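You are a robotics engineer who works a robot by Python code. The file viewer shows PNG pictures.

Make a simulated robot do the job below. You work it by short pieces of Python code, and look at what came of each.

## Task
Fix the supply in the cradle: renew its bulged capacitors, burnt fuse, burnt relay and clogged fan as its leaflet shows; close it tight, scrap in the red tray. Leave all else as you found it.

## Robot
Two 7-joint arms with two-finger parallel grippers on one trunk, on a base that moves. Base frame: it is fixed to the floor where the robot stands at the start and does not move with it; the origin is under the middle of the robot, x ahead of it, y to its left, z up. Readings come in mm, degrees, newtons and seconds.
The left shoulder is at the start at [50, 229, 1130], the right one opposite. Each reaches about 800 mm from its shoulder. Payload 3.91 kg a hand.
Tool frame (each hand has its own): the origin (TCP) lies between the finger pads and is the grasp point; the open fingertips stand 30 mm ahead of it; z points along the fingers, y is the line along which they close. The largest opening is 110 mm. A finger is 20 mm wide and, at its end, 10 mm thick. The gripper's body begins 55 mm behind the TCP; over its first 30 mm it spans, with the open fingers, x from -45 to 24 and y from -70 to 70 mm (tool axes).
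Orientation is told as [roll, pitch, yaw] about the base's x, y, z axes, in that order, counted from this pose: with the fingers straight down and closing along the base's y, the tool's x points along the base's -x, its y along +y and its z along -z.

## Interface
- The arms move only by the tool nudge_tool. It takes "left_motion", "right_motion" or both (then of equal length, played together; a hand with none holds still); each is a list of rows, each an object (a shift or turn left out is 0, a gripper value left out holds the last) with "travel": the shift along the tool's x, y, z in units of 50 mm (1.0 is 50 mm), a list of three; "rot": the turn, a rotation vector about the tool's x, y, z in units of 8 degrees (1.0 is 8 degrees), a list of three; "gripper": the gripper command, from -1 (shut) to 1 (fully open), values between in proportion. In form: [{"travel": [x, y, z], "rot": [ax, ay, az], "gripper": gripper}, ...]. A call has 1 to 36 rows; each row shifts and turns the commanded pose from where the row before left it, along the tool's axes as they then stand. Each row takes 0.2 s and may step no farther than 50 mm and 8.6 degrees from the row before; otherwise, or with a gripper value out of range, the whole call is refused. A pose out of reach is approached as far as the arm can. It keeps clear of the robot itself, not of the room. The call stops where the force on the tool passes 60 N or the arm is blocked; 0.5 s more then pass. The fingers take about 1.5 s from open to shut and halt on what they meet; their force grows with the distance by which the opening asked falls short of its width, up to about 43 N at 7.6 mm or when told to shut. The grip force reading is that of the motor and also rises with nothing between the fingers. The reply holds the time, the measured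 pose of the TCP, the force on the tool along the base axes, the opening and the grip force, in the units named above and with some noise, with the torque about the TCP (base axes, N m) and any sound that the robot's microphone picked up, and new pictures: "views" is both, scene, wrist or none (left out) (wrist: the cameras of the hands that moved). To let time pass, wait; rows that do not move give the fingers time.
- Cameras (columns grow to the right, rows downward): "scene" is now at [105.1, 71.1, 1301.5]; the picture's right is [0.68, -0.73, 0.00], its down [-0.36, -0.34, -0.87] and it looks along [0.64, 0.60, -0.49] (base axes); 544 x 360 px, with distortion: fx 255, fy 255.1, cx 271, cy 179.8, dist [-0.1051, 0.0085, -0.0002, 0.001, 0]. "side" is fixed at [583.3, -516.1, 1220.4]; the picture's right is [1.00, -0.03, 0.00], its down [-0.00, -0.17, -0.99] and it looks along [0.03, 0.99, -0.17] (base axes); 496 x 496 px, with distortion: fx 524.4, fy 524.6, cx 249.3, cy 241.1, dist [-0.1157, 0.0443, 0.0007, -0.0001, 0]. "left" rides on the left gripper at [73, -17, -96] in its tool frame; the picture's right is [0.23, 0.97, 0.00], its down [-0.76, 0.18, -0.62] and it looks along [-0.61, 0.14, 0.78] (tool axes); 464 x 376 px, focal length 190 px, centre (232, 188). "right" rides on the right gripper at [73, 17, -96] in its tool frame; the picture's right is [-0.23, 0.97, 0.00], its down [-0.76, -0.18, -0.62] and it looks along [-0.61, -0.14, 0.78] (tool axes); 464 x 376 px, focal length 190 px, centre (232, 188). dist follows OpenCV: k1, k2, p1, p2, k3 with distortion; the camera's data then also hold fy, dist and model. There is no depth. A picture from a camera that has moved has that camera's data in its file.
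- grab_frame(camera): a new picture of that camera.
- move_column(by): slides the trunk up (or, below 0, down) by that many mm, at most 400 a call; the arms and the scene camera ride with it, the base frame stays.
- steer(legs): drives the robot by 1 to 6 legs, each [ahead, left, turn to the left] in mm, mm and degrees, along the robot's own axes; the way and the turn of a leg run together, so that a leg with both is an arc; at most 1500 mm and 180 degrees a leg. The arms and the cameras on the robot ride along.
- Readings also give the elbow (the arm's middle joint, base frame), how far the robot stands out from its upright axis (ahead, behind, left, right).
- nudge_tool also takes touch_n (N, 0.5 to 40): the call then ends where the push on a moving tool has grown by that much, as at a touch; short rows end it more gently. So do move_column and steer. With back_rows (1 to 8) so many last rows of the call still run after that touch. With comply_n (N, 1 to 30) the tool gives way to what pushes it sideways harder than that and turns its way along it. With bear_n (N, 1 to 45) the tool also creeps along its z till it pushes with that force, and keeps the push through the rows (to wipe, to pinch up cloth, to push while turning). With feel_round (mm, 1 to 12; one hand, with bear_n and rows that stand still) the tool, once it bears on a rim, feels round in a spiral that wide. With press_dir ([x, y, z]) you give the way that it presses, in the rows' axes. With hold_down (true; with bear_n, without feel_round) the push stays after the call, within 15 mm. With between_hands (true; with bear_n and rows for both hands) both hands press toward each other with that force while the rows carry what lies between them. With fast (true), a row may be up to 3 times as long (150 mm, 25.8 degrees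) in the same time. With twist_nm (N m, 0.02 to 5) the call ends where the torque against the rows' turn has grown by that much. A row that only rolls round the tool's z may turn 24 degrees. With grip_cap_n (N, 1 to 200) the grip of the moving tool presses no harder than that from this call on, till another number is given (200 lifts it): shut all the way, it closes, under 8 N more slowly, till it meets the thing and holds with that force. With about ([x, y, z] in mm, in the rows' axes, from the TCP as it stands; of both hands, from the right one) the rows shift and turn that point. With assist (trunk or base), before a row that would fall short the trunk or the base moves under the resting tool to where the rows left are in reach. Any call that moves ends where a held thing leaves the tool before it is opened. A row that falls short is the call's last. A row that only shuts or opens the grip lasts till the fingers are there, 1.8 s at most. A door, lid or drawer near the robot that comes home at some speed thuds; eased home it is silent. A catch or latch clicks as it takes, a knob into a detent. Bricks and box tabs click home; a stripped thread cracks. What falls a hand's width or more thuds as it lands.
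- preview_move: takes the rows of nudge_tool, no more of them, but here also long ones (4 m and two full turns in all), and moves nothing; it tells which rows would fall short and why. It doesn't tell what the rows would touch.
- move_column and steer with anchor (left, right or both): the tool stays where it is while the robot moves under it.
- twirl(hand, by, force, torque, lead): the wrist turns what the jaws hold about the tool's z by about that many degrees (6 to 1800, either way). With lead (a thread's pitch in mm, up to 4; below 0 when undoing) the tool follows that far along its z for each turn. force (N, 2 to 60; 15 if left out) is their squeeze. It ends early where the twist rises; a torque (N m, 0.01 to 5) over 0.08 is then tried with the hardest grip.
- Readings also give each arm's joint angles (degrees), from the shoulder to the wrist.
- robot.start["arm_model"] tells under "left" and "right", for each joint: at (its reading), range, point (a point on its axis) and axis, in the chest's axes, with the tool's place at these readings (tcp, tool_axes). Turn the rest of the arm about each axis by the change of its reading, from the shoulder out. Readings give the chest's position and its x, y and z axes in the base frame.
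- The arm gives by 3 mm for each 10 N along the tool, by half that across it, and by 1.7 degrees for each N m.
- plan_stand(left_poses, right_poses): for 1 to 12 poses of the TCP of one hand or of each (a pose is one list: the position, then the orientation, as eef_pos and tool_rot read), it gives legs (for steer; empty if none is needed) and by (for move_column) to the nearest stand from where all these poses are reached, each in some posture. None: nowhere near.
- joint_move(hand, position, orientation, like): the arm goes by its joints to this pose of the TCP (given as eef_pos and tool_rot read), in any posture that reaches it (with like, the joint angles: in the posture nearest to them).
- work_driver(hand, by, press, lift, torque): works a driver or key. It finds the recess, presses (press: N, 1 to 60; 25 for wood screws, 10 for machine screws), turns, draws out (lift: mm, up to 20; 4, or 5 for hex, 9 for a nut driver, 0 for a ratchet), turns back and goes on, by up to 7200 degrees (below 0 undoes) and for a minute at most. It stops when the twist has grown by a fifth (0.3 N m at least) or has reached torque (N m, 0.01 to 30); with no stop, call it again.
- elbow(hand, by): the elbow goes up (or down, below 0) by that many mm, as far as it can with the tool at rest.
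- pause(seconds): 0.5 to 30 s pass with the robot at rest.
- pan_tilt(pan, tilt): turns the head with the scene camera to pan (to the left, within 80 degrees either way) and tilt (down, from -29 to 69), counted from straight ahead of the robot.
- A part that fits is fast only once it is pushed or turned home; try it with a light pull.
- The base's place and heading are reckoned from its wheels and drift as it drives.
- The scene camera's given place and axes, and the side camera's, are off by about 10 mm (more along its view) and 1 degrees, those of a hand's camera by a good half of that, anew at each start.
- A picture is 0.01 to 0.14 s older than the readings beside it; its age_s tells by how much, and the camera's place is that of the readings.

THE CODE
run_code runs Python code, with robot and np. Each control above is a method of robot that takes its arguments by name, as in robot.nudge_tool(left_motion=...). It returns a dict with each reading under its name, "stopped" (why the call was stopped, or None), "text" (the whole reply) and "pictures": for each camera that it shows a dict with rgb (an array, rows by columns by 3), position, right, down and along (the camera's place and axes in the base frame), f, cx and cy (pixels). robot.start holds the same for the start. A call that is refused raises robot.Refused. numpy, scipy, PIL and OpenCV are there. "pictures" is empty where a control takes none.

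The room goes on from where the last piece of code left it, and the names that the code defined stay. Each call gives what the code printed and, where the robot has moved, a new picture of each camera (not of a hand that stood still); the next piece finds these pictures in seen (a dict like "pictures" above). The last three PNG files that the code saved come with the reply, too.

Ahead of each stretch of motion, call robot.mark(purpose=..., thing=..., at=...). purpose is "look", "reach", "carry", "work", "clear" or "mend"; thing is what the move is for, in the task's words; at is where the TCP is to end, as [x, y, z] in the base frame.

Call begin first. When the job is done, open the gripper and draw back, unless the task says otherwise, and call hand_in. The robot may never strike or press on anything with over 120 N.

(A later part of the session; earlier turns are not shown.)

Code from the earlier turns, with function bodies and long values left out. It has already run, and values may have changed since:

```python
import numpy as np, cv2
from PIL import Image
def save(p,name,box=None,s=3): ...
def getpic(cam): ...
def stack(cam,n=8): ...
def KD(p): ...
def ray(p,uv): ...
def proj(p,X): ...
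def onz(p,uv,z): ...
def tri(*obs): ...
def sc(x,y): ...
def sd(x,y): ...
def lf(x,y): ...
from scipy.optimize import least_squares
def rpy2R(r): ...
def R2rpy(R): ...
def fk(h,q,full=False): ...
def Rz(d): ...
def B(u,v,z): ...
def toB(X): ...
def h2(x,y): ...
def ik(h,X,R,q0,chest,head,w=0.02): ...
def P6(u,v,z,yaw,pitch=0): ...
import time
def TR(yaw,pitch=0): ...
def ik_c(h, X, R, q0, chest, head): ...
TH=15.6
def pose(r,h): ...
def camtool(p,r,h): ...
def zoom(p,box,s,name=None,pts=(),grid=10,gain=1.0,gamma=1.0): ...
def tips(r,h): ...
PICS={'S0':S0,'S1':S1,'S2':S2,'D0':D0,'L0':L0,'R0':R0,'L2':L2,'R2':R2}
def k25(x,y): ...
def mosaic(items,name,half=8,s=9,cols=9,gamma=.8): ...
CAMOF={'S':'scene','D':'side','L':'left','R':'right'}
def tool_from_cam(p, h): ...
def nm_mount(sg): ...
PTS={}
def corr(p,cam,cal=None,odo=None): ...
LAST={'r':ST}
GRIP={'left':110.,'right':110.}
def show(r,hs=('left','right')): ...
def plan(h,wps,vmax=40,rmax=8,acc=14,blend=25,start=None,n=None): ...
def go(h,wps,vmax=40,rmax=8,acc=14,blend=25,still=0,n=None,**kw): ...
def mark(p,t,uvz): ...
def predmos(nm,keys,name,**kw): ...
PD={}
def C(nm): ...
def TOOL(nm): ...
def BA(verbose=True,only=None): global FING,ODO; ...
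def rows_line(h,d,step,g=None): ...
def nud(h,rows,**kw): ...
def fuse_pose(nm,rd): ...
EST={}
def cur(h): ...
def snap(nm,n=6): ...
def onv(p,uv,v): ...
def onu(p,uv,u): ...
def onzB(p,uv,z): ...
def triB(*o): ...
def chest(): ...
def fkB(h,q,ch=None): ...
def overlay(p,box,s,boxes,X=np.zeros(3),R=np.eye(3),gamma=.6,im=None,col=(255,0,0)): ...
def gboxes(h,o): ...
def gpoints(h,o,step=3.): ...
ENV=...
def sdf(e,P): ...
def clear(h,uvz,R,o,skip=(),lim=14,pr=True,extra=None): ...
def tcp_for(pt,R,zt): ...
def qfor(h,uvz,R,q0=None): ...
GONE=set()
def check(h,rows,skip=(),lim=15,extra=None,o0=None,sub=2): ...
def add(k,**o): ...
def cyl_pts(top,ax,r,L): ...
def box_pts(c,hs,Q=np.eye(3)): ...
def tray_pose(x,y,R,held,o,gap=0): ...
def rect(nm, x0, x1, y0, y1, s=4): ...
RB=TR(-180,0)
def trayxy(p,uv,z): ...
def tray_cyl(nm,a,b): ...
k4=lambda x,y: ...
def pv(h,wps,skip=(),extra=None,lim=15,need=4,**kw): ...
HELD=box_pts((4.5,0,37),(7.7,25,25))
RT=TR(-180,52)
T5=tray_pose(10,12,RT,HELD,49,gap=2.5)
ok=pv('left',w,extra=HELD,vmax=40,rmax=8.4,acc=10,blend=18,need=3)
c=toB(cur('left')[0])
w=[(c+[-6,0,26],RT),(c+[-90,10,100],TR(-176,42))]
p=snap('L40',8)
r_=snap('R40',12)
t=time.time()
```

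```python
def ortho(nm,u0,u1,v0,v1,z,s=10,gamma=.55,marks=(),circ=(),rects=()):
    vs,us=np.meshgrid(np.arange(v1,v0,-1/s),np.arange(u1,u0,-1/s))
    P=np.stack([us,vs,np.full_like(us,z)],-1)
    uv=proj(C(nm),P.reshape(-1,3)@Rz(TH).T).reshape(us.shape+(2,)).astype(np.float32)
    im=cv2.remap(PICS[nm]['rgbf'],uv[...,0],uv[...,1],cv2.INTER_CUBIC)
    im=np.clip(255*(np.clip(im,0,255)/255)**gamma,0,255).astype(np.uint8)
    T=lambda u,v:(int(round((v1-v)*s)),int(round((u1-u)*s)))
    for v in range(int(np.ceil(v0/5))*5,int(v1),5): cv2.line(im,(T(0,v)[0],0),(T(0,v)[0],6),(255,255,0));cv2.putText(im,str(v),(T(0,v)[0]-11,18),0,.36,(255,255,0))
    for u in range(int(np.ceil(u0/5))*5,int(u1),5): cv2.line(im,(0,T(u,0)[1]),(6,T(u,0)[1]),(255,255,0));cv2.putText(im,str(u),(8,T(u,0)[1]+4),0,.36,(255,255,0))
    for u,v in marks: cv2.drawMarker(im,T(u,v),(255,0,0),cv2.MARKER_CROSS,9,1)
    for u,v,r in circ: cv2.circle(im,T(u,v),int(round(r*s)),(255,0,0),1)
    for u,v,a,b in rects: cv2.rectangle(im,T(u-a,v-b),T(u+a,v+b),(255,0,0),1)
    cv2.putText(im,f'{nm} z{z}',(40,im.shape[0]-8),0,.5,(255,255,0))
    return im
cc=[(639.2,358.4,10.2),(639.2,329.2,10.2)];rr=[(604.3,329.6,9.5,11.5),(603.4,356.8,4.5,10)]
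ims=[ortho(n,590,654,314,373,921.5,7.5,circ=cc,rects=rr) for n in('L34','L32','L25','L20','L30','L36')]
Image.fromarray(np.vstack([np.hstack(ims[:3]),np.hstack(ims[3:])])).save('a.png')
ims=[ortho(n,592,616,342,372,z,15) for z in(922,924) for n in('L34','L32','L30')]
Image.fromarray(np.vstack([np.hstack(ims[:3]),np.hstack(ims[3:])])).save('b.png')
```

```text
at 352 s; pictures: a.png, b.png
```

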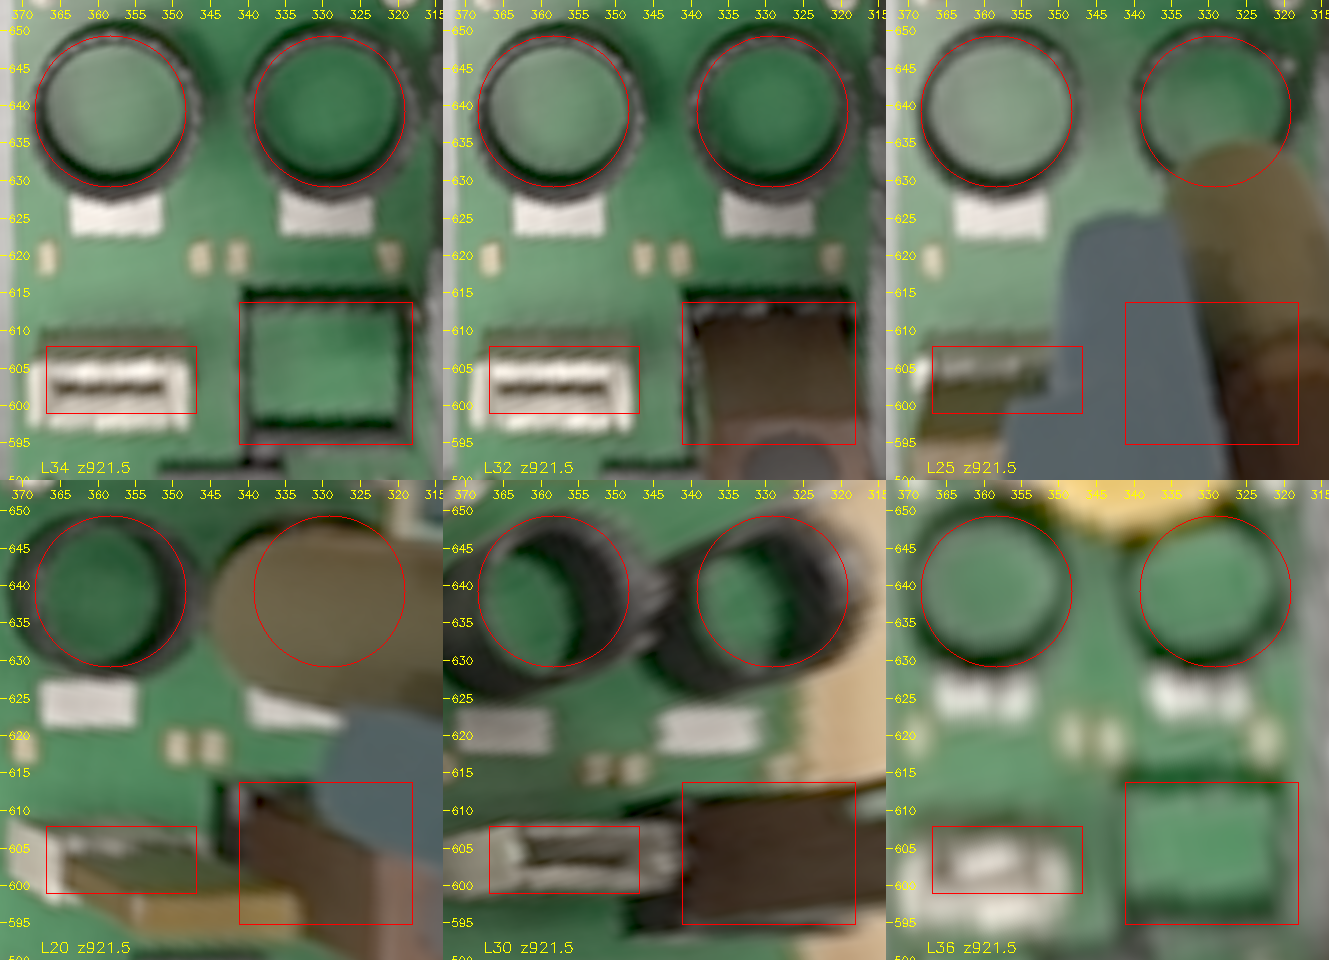

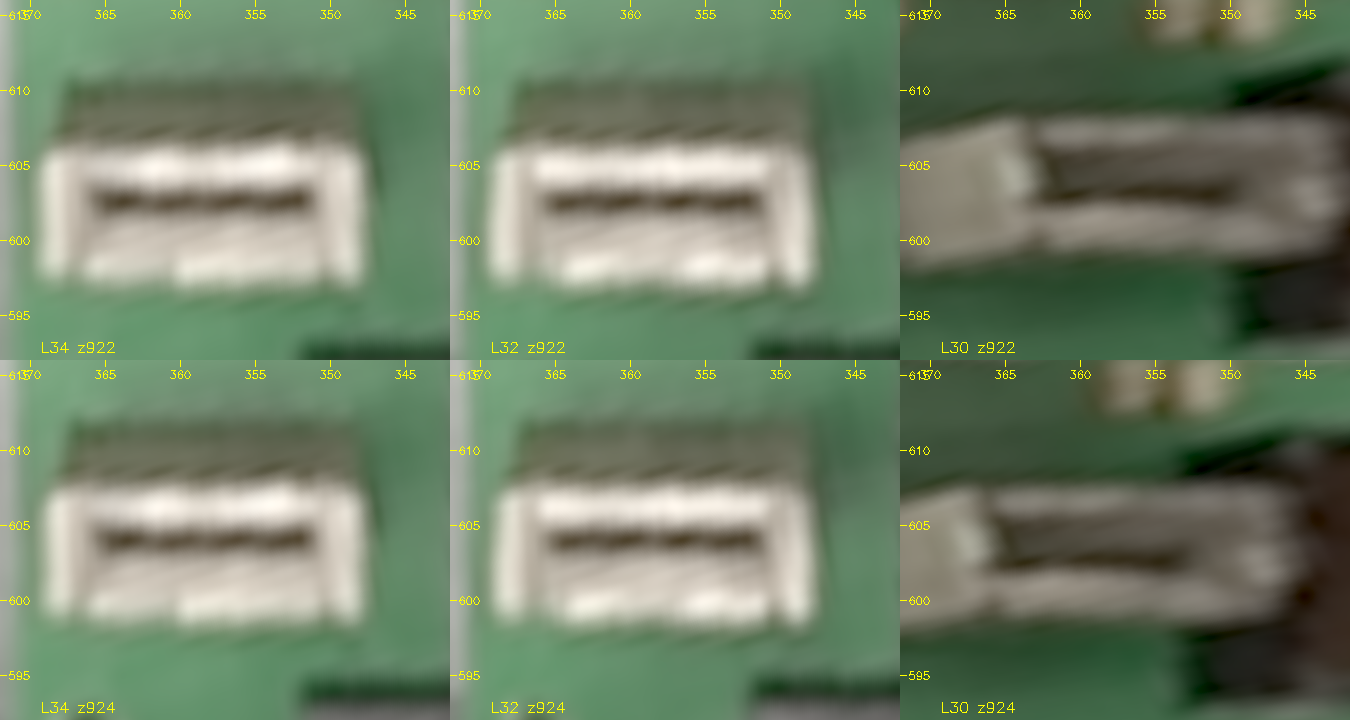

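```python
SOCK={'fuse':np.array([603.5,357.7]),'relay':np.array([603.5,329.7]),'capL':np.array([639.4,357.7]),'capR':np.array([639.4,329.7])}
ENV['holder']=('b',598.8,608.2,347,368.5,916,924.7);ENV['rsock']=('b',594,613,318.2,341.2,916,922)
ENV['sockL']=('c',639.4,357.7,11.2,916,922.7);ENV['sockR']=('c',639.4,329.7,11.2,916,922.7)
ENV['nfuse']=('b',691.6,696.8,-20.8,-1.8,872,887.4);ENV['board']=('b',559,845,-42,234,858,873)
def both(wl,wr,skip=(),**kw):
    a,_=plan('left',wl,**kw);b,_=plan('right',wr,**kw);n=max(len(a),len(b))
    a,gl=plan('left',wl,n=n,**kw);b,gr=plan('right',wr,n=n,**kw)
    t=robot.preview_move(left_motion=a,right_motion=b)['text'];print(n,t)
    ok='every row is in reach' in t and all(v[0]>4 for h,x in(('left',a),('right',b)) for v in check(h,x,skip).values())
    if ok:
        r=robot.nudge_tool(left_motion=a,right_motion=b);GRIP['left']=gl;GRIP['right']=gr;show(r)
    return ok
nf=toB(PTS['nfuse']);RFu=TR(-180,-15);GNF=tcp_for((nf[0],nf[1],nf[2]-9.7),RFu,30)
wl=[((880,580,1090),TR(-120,22),45),((810,650,1135),TR(-55,4),34),((788,675,1130),TR(0),30)]
wr=[((750,0,1010),TR(-70,-4),32),((715,-9,965),TR(-140,-12),29),(GNF+[0,0,30],RFu,28)]
mark('reach','new fuse',GNF)
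if both(wl,wr,vmax=40,rmax=8.4,acc=14,blend=15):
    p=snap('R41',10);d=snap('D41')
    FC=[B(nf[0]+a,nf[1]+b,nf[2]) for a in(-2.5,2.5) for b in(-9.5,9.5)]
    save(p,'a.png',None,2.5)
    zoom(p,(190,100,290,180),12,'b.png',pts=proj(p,FC),gamma=.7,grid=5)
```

```text
24 every row is in reach
clearance {}
clearance {}
t=357.2
 left: uvz [ 789.6  673.8 1133.3] rpy [0.1 0.  0.2] F [ 0.1 -0.1 -0.1] T [0.03 0.02 0.02] open 30.2 grip 0.1 q [100, 54, -85, 86, 95, -103, 32]
 right: uvz [702.4 -11.6 937.9] rpy [ -0.1 -15.  179.6] F [-0.2 -0.6  0.3] T [-0.01  0.    0.02] open 28.1 grip 0.0 q [77, 63, -91, 94, -89, 91, 32]  chest z 1218.1 
   ["left joints allow a turn about the tool's z of: [200.0, -140.0]", "right joints allow a turn about the tool's z of: [140.0, -200.0]"]
R41 fused [701.8 -11.2 937.2] [ -0.1 -15.  179.8]
at 357 s; pictures: scene, right, left, side, a.png, b.png
```

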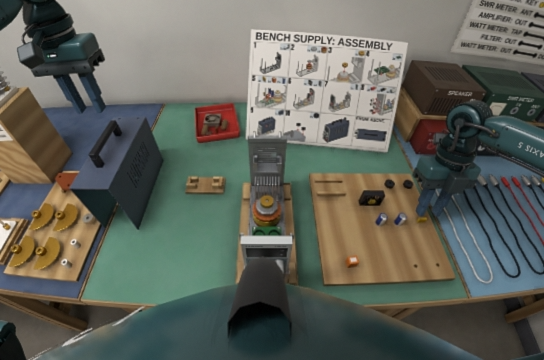

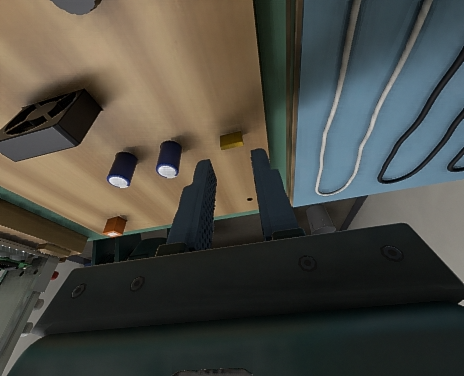

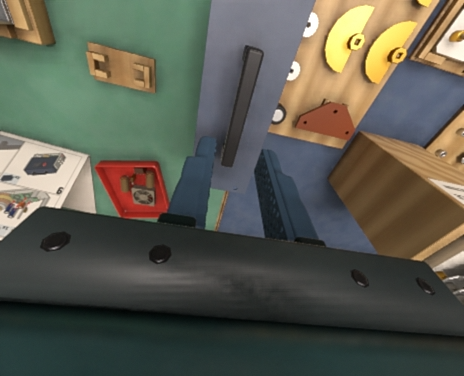

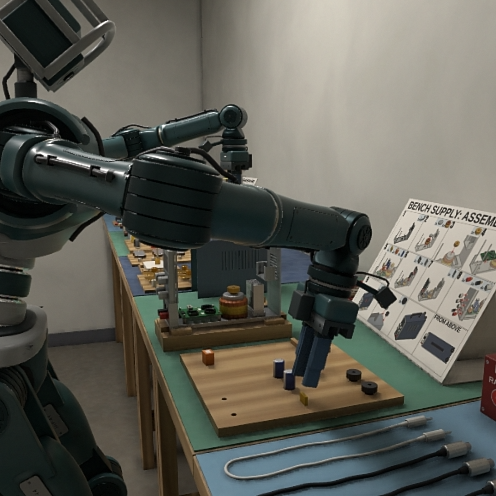

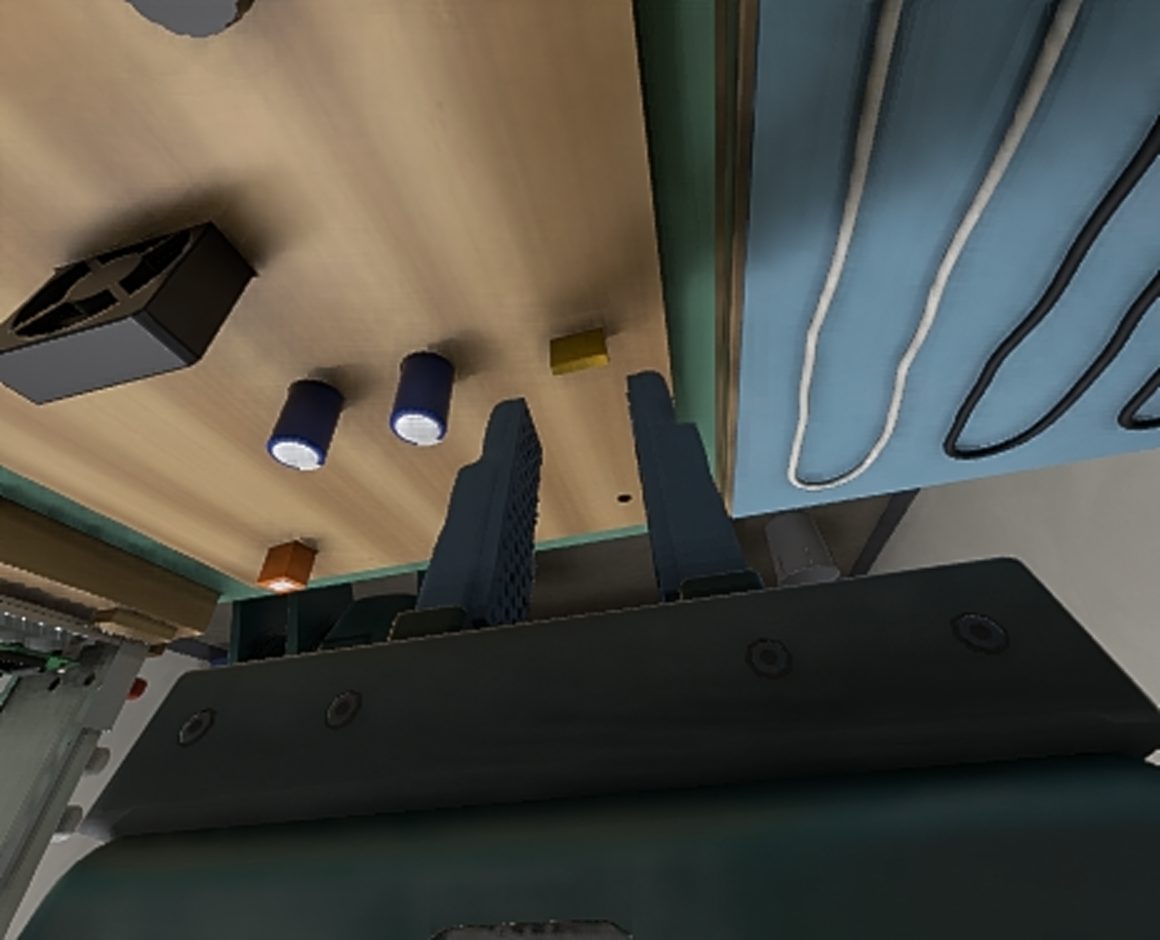

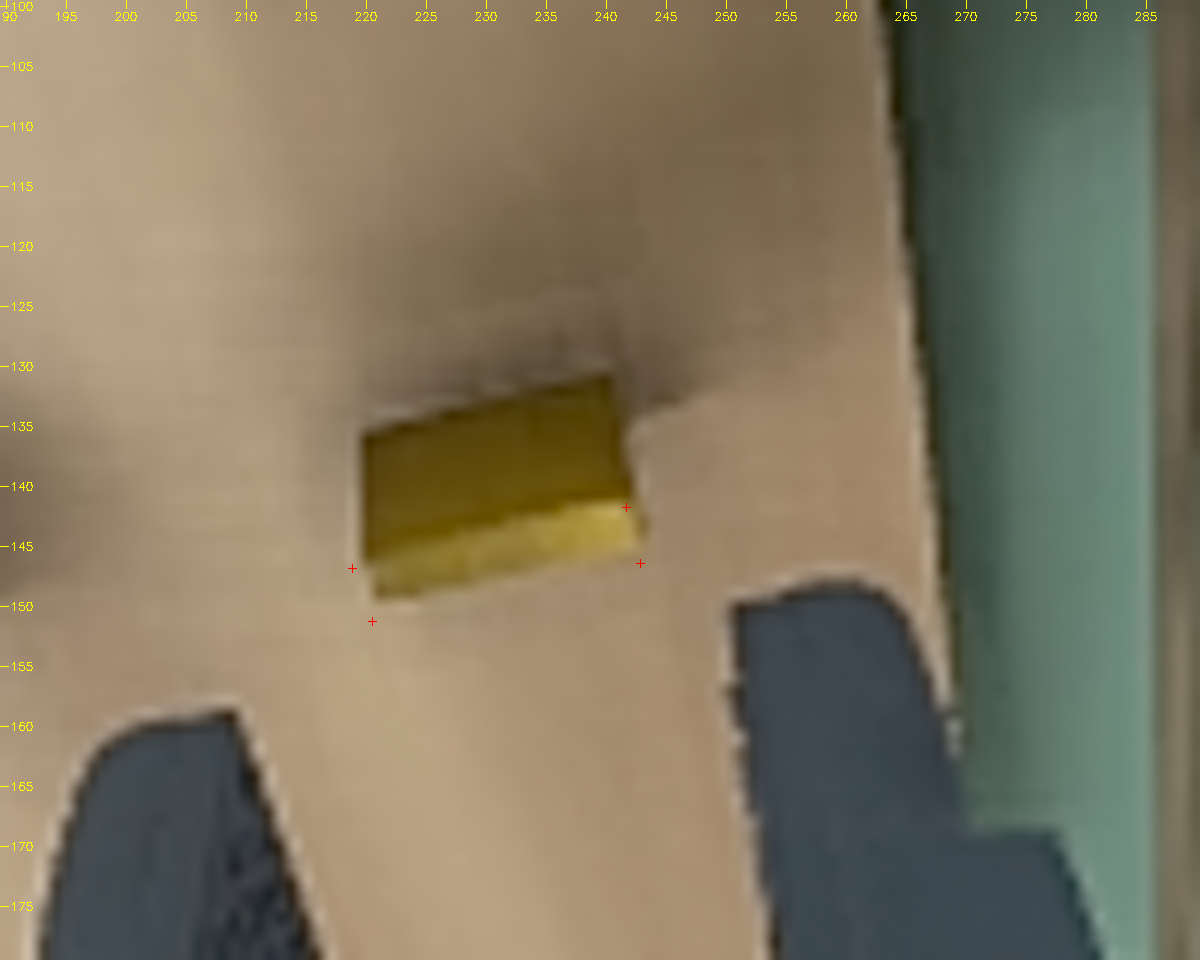

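```python
def refine(nm,obs,sig=.35,pr=True):
    """fit this picture's pose to known landmarks (readings as prior)"""
    PD.pop(nm,None);h=CAMOF[nm[0]]
    X=np.array([PTS[k] if isinstance(k,str) else B(*k) for k in obs]);U=np.array(list(obs.values()),float)
    def f(d):
        q=corr(corr(PICS[nm],'x',{'x':d}),h)
        return np.r_[((proj(q,X)-U)/sig).ravel(),d/[.6,.6,.6,.1,.1,.1]]
    s=least_squares(f,np.zeros(6));PD[nm]=s.x
    if h in('left','right'):
        EST[h]=(LAST['r'],TOOL(nm))
        if pr: print(nm,'refined',toB(TOOL(nm)[0]).round(2),R2rpy(Rz(-TH)@TOOL(nm)[1]).round(2),'res',(s.fun[:-6]*sig).round(1))
    return C(nm)
refine('R41',{'nfuse':(231.6,145.2),'cap1':k25(296,453),'cap2':k25(418,428),'hole2':k25(624,498)},sig=.5)
r=go('right',[(GNF,RFu,25)],vmax=10,acc=5,touch_n=4)
p=snap('R42',10);d=snap('D42',10)
a=zoom(p,(195,130,275,190),9,pts=proj(p,FC),gamma=.7,grid=5)
b=zoom(d,(280,370,325,415),12,pts=proj(d,FC),gamma=.6,grid=5)
Image.fromarray(np.hstack([a,b])).save('a.png')
X,R=TOOL('R42');print('fuse top in tool',R.T@(PTS['nfuse']-X))
```

```text
R41 refined [700.99 -10.91 937.48] [ -0.14 -15.05 179.81] res [-0.6  0.3  0.3  0.4  0.1 -0.2  0.1 -0.1]
t=359.1
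 right: uvz [702.1 -11.3 907. ] rpy [  0.2 -15.1 179.8] F [ 0.6  0.6 -0.4] T [-0.01 -0.01  0.01] open 25.5 grip 0.0 q [74, 61, -92, 92, -91, 88, 31]  chest z 1218.1 
   ["right joints allow a turn about the tool's z of: [140.0, -200.0]"]
R42 fused [701.3 -11.3 907.3] [  0.2 -15.1 179.9]
fuse top in tool [-1.61  0.01 21.18]
at 359 s; pictures: scene, right, side, a.png
```

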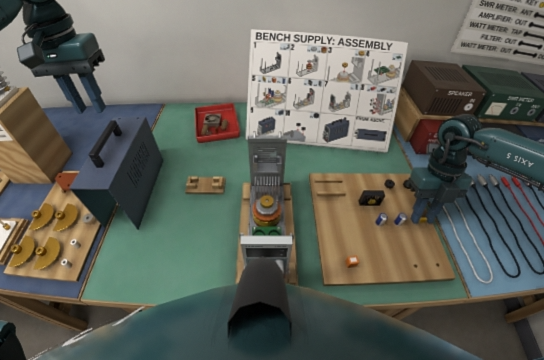

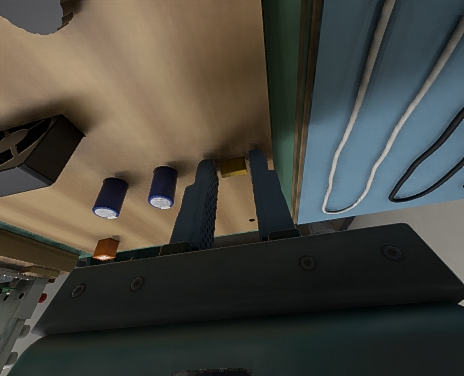

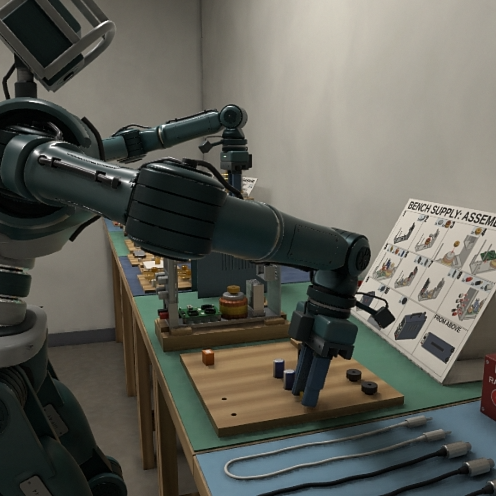

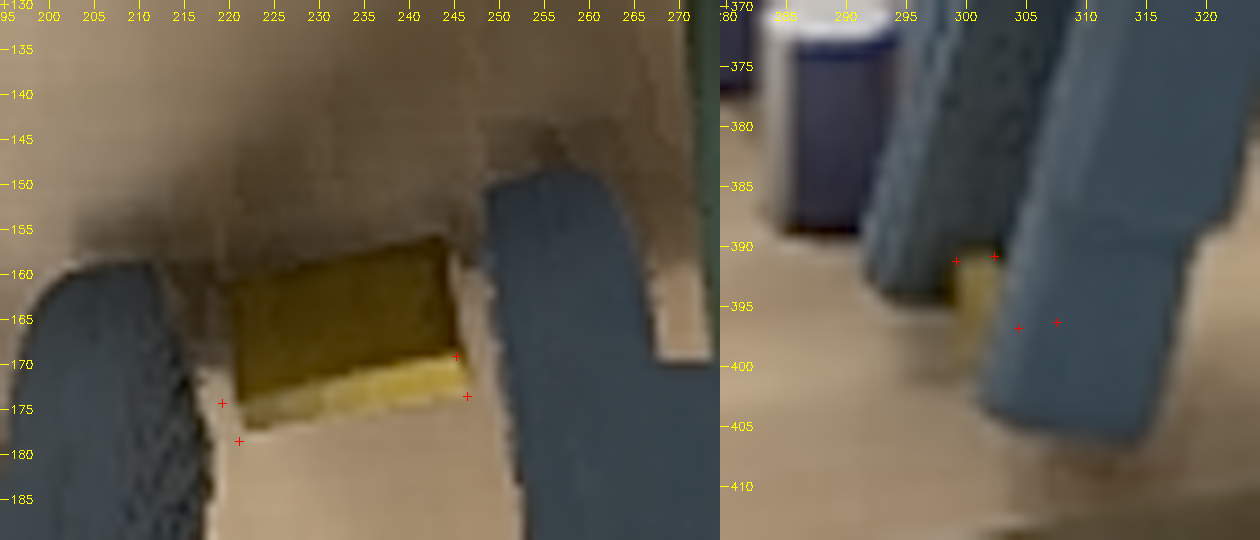

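```python
r=nud('right',[{'gripper':-1},{}])
p=snap('R43',10)
a=zoom(p,(195,130,275,190),8,pts=proj(p,FC),gamma=.7,grid=5)
X,R=TOOL('R43');FT=R.T@(PTS['nfuse']-X);print('fuse top in tool',FT);RFheld=R.T@Rz(TH)
mark('carry','new fuse',tcp_for((603.5,357.7,927),RFu,30))
r=nud('right',rows_line('right',(0,0,10),3.5)+rows_line('right',(0,0,20),7),touch_n=25)
p=snap('R44',10);d=snap('D44',10)
b=zoom(p,(195,130,275,190),8,gamma=.6,grid=5)
Image.fromarray(np.hstack([a,b])).save('a.png')
zoom(d,(280,355,325,405),16,'b.png',gamma=.6,grid=5);
```

```text
t=359.9
 right: uvz [702.1 -11.3 907.1] rpy [  0.2 -15.1 179.8] F [ 0.2  0.1 -0.3] T [-0.03  0.05  0.03] open 17.8 grip 43.0 q [74, 61, -92, 92, -91, 88, 31]  chest z 1218.1 
   ["right joints allow a turn about the tool's z of: [140.0, -200.0]"]
R43 fused [701.2 -11.3 907.4] [  0.2 -15.1 179.9]
fuse top in tool [-1.53 -0.02 21.26]
t=361.8
 right: uvz [702.7 -12.1 936.6] rpy [  0.2 -15.1 179.8] F [-0.5 -0.4 -0.3] T [-0.02 -0.03  0.  ] open 17.8 grip 43.3 q [77, 63, -90, 94, -89, 92, 32]  chest z 1218.1 
   ["right joints allow a turn about the tool's z of: [140.0, -200.0]"]
R44 fused [702.  -11.9 936.9] [  0.2 -15.1 179.9]
at 362 s; pictures: scene, right, side, a.png, b.png
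```

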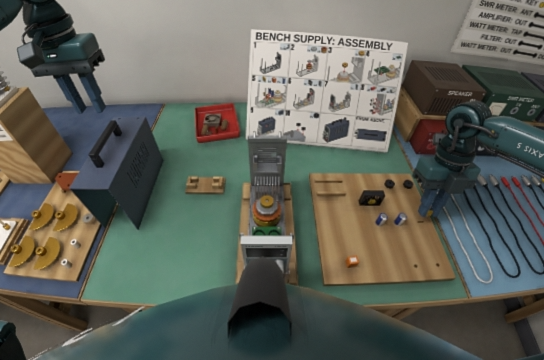

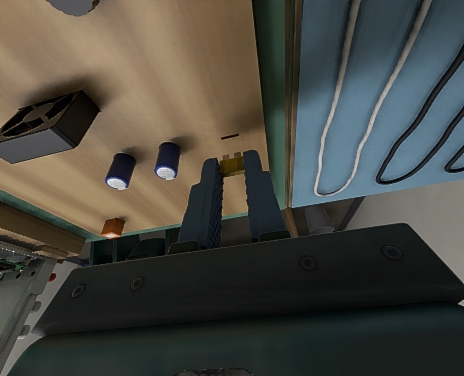

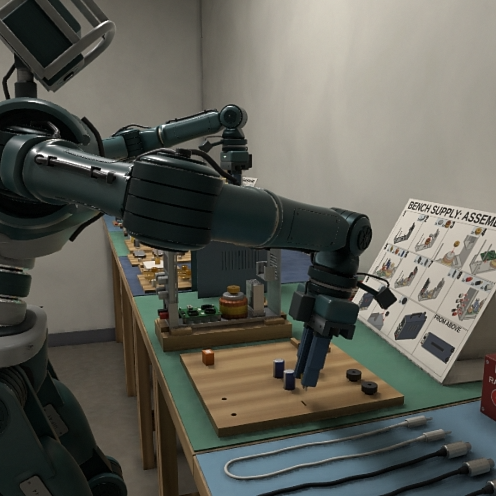

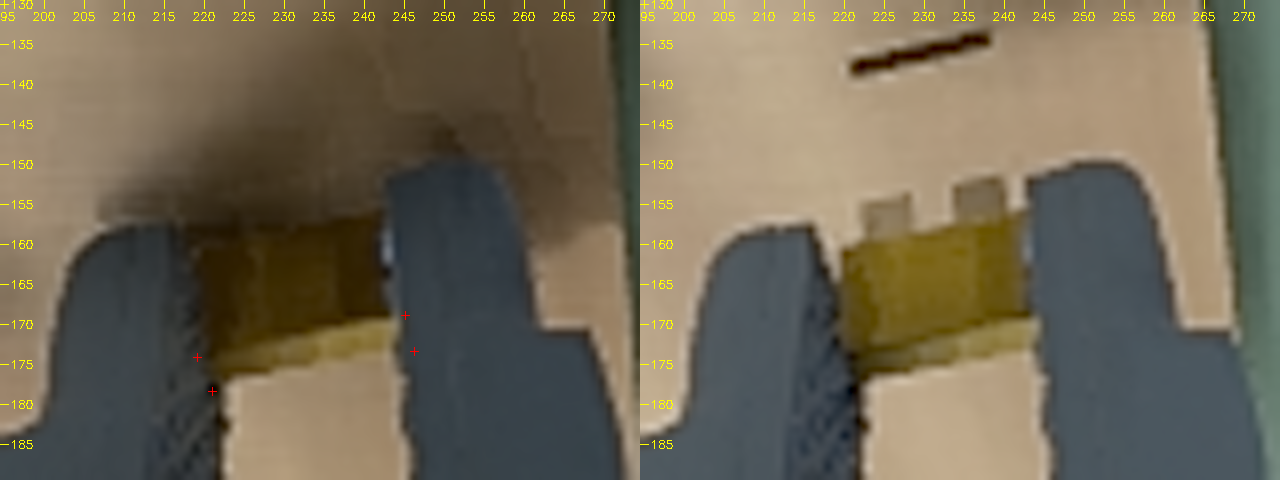

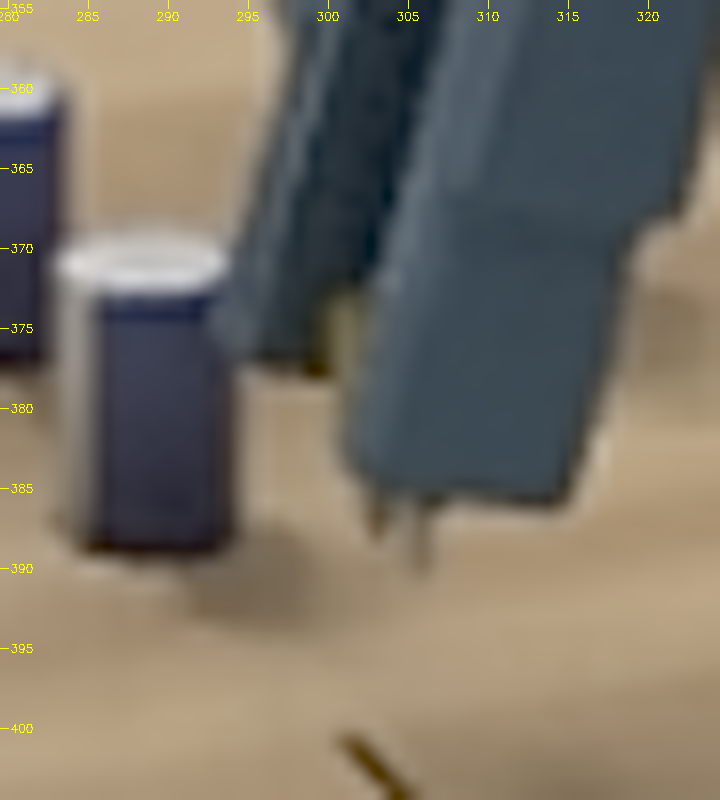

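```python
def in_tool(nm,uv,pt,n):
    """point of the pixel's ray on the plane through pt with normal n (all in the tool frame)"""
    X,R=TOOL(nm);o,d=ray(C(nm),uv);o=R.T@(o-X);d=R.T@d
    return o+d*((pt-o)@n)/(d@n)
up=RFheld[:,2];nu=RFheld[:,0]
top=in_tool('R44',(233.4,173.2),FT,up);print('top',top,FT)
tip=in_tool('R44',(231,153.05),top,nu);print('blade tip',tip,RFheld.T@(tip-top))
FT=top;FTIP=top-up*20.5
HELD=np.vstack([box_pts(FT-up*7,(2.5,9.5,7),RFheld),box_pts(FT-up*17.3,(.6,7.3,3.3),RFheld)])
GONE.add('nfuse');GRIP['right']=0
RI=Rz(TH)@RFheld.T   # tool orientation that holds the part upright and square
def tcp_hold(pt,local,R): return np.array(pt,float)-Rz(-TH)@R@local
H=tcp_hold((*SOCK['fuse'],930.5),FTIP,RI);print(H,R2rpy(Rz(-TH)@RI))
c=toB(cur('right')[0])
w=[(c+[-4,25,35],RI),((640,220,1005),RI),((616,320,1000),RI),(H+[0,0,14],RI),(H,RI)]
if pv('right',w,extra=HELD,vmax=40,acc=9,blend=18):
    go('right',w,vmax=40,acc=9,blend=18)
    p=snap('R45',12);d=snap('D45',12)
    LM=['smd1','smd2','smd3','pinFL','pinRL','pinRR']
    zoom(p,(170,60,320,190),8,'a.png',pts=proj(p,[PTS[k] for k in LM]+[B(*SOCK['fuse'],924.5)]),gamma=.55)
    zoom(d,(160,260,240,325),14,'b.png',pts=proj(d,[B(*SOCK['fuse'],924.5)]),gamma=.6,grid=5)
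```

```text
top [-1.    0.52 21.12] [-1.53 -0.02 21.26]
blade tip [ 4.49  0.06 41.41] [  0.     0.39 -21.02]
[609.97 358.28 971.12] [  0.19 -15.13 179.93]
14 rows: every row is in reach
clearance {'holder': (5.7, 'held', 13), 'rodL': (7.9, 'motor', 13), 'rsock': (12.5, 'held', 13), 'rodR': (13.0, 'motor', 11), 'pcb': (13.4, 'held', 13), 'panel': (13.4, 'motor', 13)}
t=365.1
 right: uvz [610.7 360.3 968.3] rpy [  0.2 -15.1 179.8] F [-0.6 -0.7  0.2] T [-0.02 -0.04  0.  ] open 17.8 grip 43.1 q [79, 14, -91, 103, -86, 90, 89]  chest z 1218.0 
   ["right joints allow a turn about the tool's z of: [80.0, -260.0]"]
R45 fused [609.9 360.  968. ] [  0.2 -15.1 179.9]
at 365 s; pictures: scene, right, side, a.png, b.png
```

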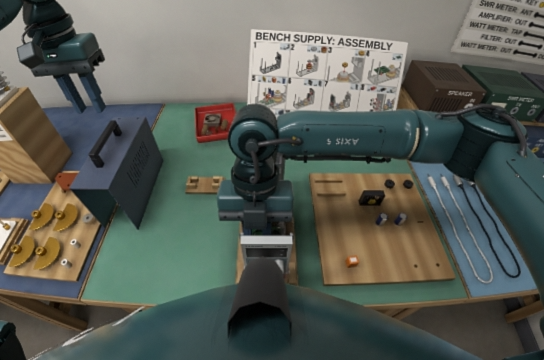

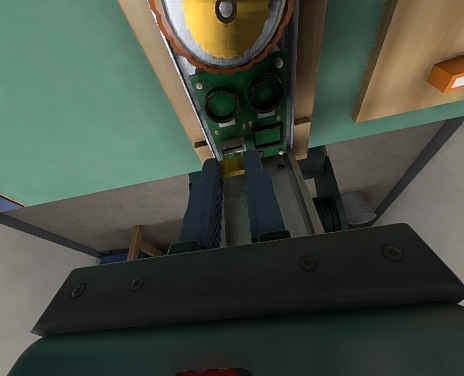

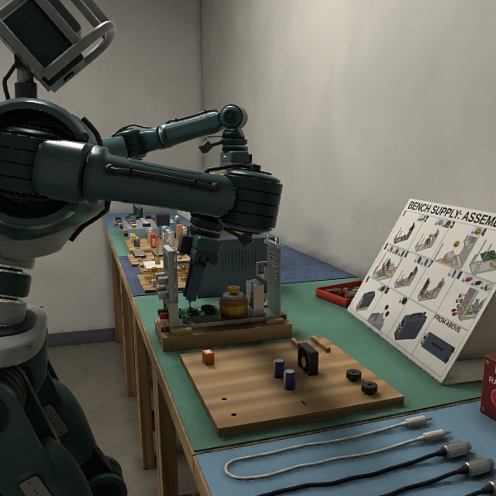

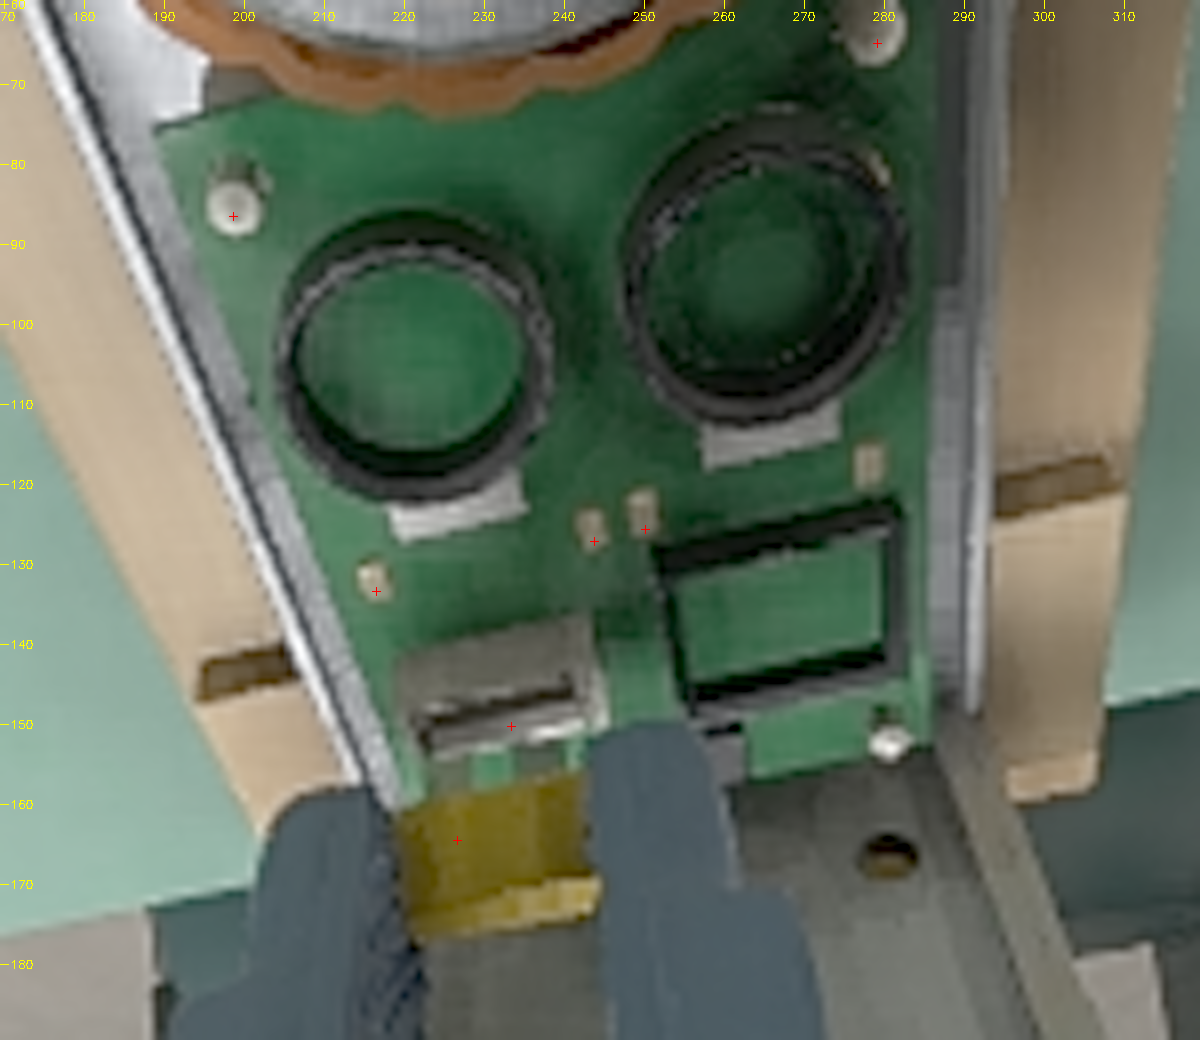

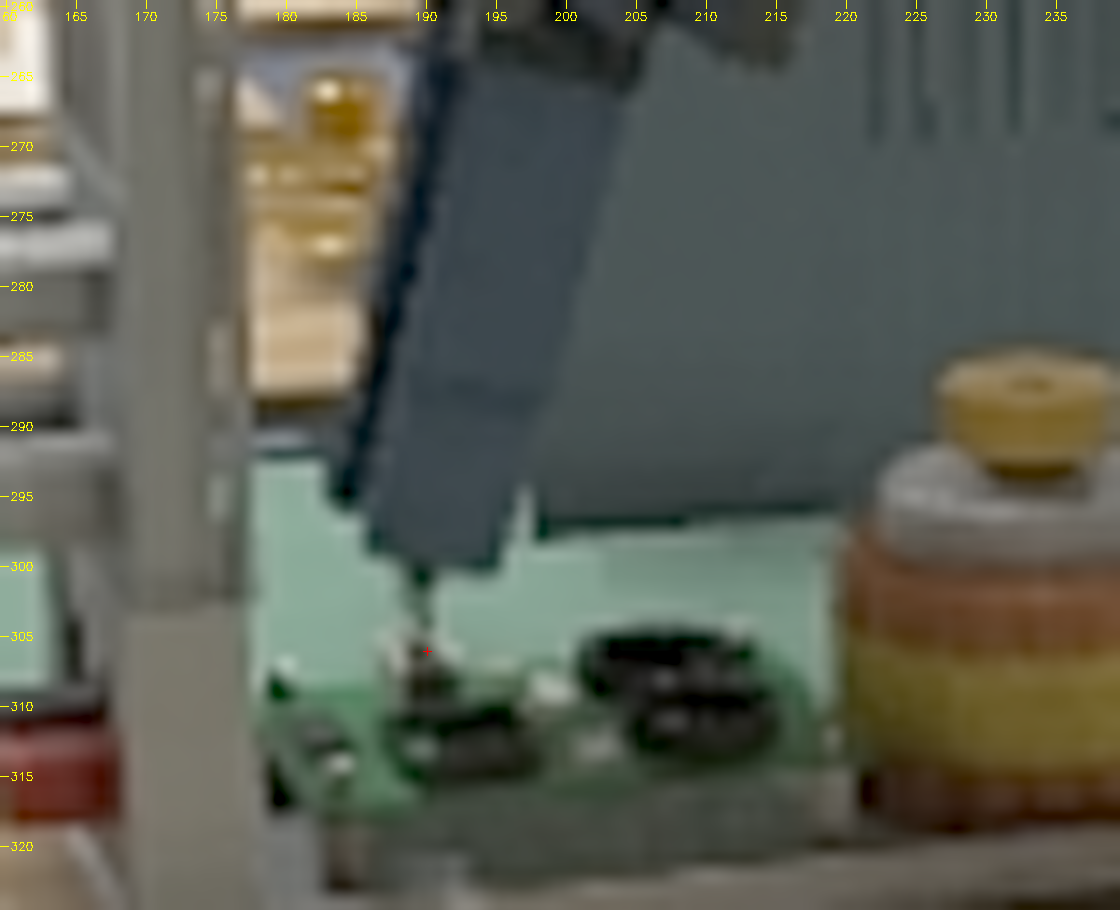

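```python
PTS['pinFR']=B(584.6,319.7,919.85);PTS['smd4']=B(617.3,320.2,917.4)
p=refine('R45',{'smd1':(216.2,132),'smd2':(243.5,125.6),'smd3':(249.9,123.5),'pinRL':(198.6,85.8),'pinRR':(279,63.7),'pinFR':(280.7,152.6)})
X,R=TOOL('R45');print('blade tip',toB(X+R@FTIP),'smd4',onzB(p,(278.2,117.6),917.4))
tipw=X+R@FTIP
im=ortho('R45',590,654,314,373,922.5,9,circ=[(639.4,357.7,11),(639.4,329.7,11)],rects=[(603.5,329.7,9.5,11.5)])
im2=ortho('R45',590,622,342,371.5,924.5,18,rects=[(603.5,357.7,4.6,10.6)],marks=[toB(tipw)[:2]])
Image.fromarray(np.hstack([im,im2[:im.shape[0]]])).save('a.png')
```

```text
R45 refined [609.5  360.05 968.97] [  0.22 -15.16 179.93] res [ 0.2  0.2  0.1  0.4  0.1  1.  -0.1 -0.6 -0.2 -0.2 -0.  -0.5]
blade tip [603.01 359.45 928.35] smd4 [617.57 320.45 917.4 ]
at 365 s; pictures: a.png
```

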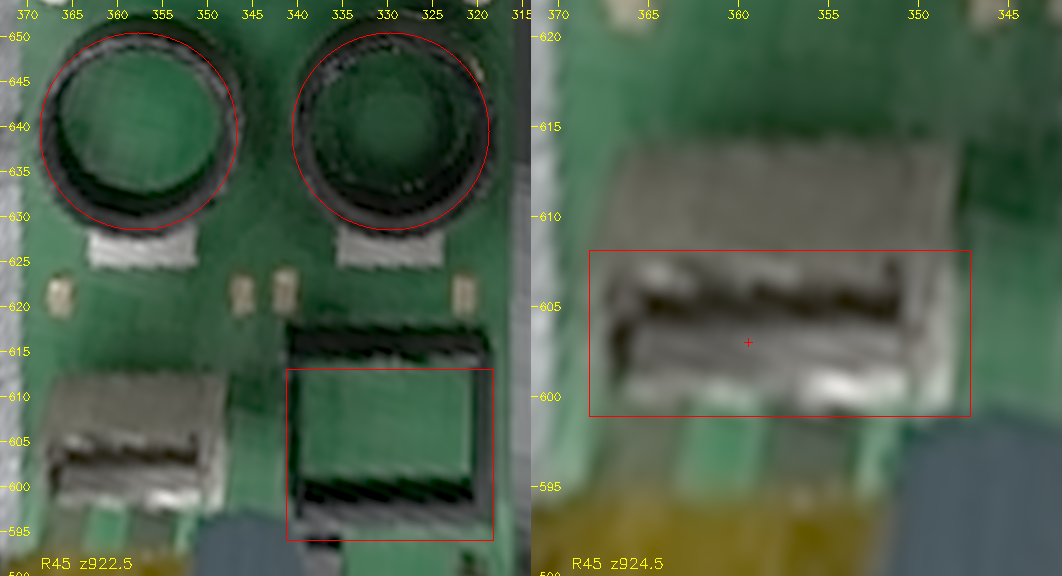

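```python
mark('work','new fuse',toB(X)+[.7,-1.3,-12])
r=nud('right',rows_line('right',(.7,-1.3,-1.5),1.2)+rows_line('right',(0,0,-13),1),touch_n=5)
p=snap('R46',10);d=snap('D46',10)
X,R=TOOL('R46');print('blade tip',toB(X+R@FTIP))
a=zoom(p,(190,120,300,190),8,pts=proj(p,[PTS[k] for k in LM+['pinFR','smd4']]),gamma=.55)
b=zoom(d,(170,280,215,320),14,gamma=.6,grid=5)
Image.fromarray(np.hstack([a,b])).save('a.png')
```

```text
t=367.7 STOPPED: stopped in row 11 (right hand): the force on the tool changed by as much as was asked; the commanded pose now lies on the row's line, as far along as the tool got
 right: uvz [609.9 357.5 963.2] rpy [  0.2 -15.1 179.8] F [-0.   0.9  0.6] T [0.02 0.01 0.  ] open 17.8 grip 42.8 q [79, 14, -91, 103, -86, 89, 89]  chest z 1217.9 
   ["right joints allow a turn about the tool's z of: [80.0, -260.0]", "stopped in row 11 (right hand): the force on the tool changed by as much as was asked; the commanded pose now lies on the row's line, as far along as the tool got"]
R46 fused [609.5 357.6 962.7] [  0.2 -15.1 179.9]
blade tip [603.1  356.98 922.09]
at 368 s; pictures: scene, right, side, a.png
```

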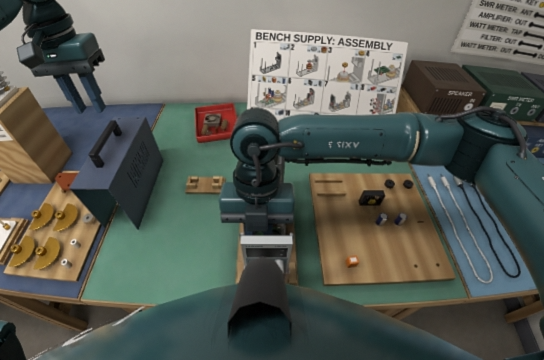

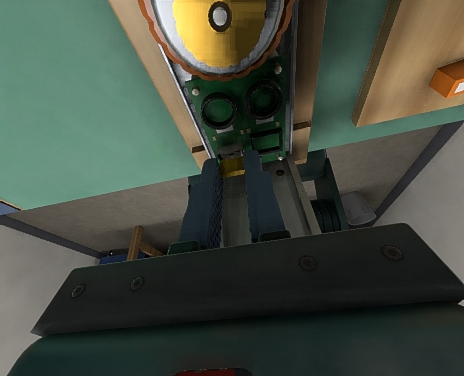

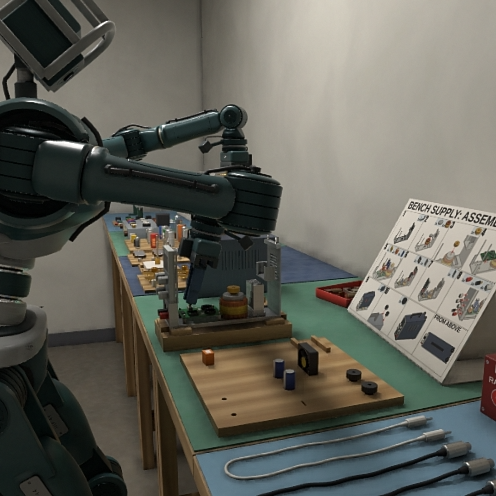

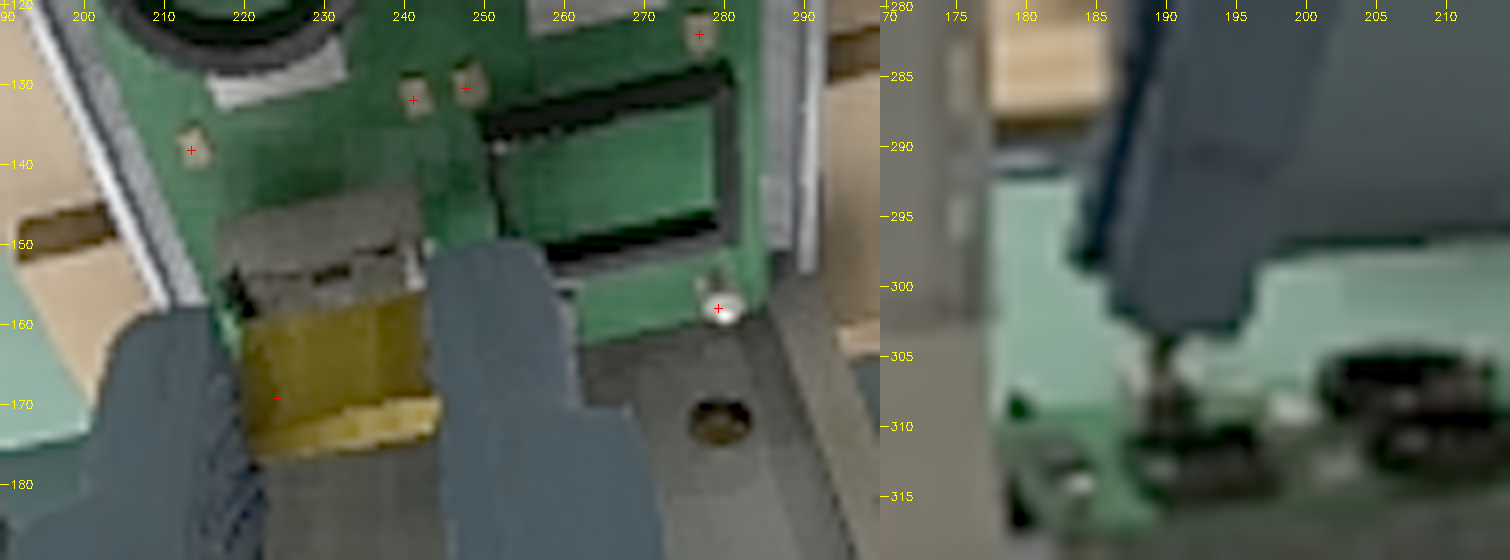

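```python
r=nud('right',rows_line('right',(.6,.7,-.3),1)+rows_line('right',(0,0,-11),1),touch_n=15)
p=snap('R47',10);d=snap('D47',10)
X,R=TOOL('R47');print('blade tip',toB(X+R@FTIP))
a=zoom(p,(190,120,300,190),8,pts=proj(p,[PTS[k] for k in LM+['pinFR','smd4']]),gamma=.55)
b=zoom(d,(170,280,215,320),14,gamma=.6,grid=5)
Image.fromarray(np.hstack([a,b])).save('a.png')
```

```text
t=370.3
 right: uvz [609.8 357.9 957.2] rpy [  -0.1  -15.5 -179.9] F [-4.6  0.2 14.3] T [-0.    0.28 -0.03] open 17.8 grip 43.3 q [78, 14, -92, 102, -87, 89, 88]  chest z 1218.3 
   ["right joints allow a turn about the tool's z of: [80.0, -260.0]", 'heard: snap']
R47 fused [609.7 358.5 957.6] [  -0.1  -15.5 -179.8]
blade tip [602.89 358.1  916.99]
at 370 s; pictures: scene, right, side, a.png
```

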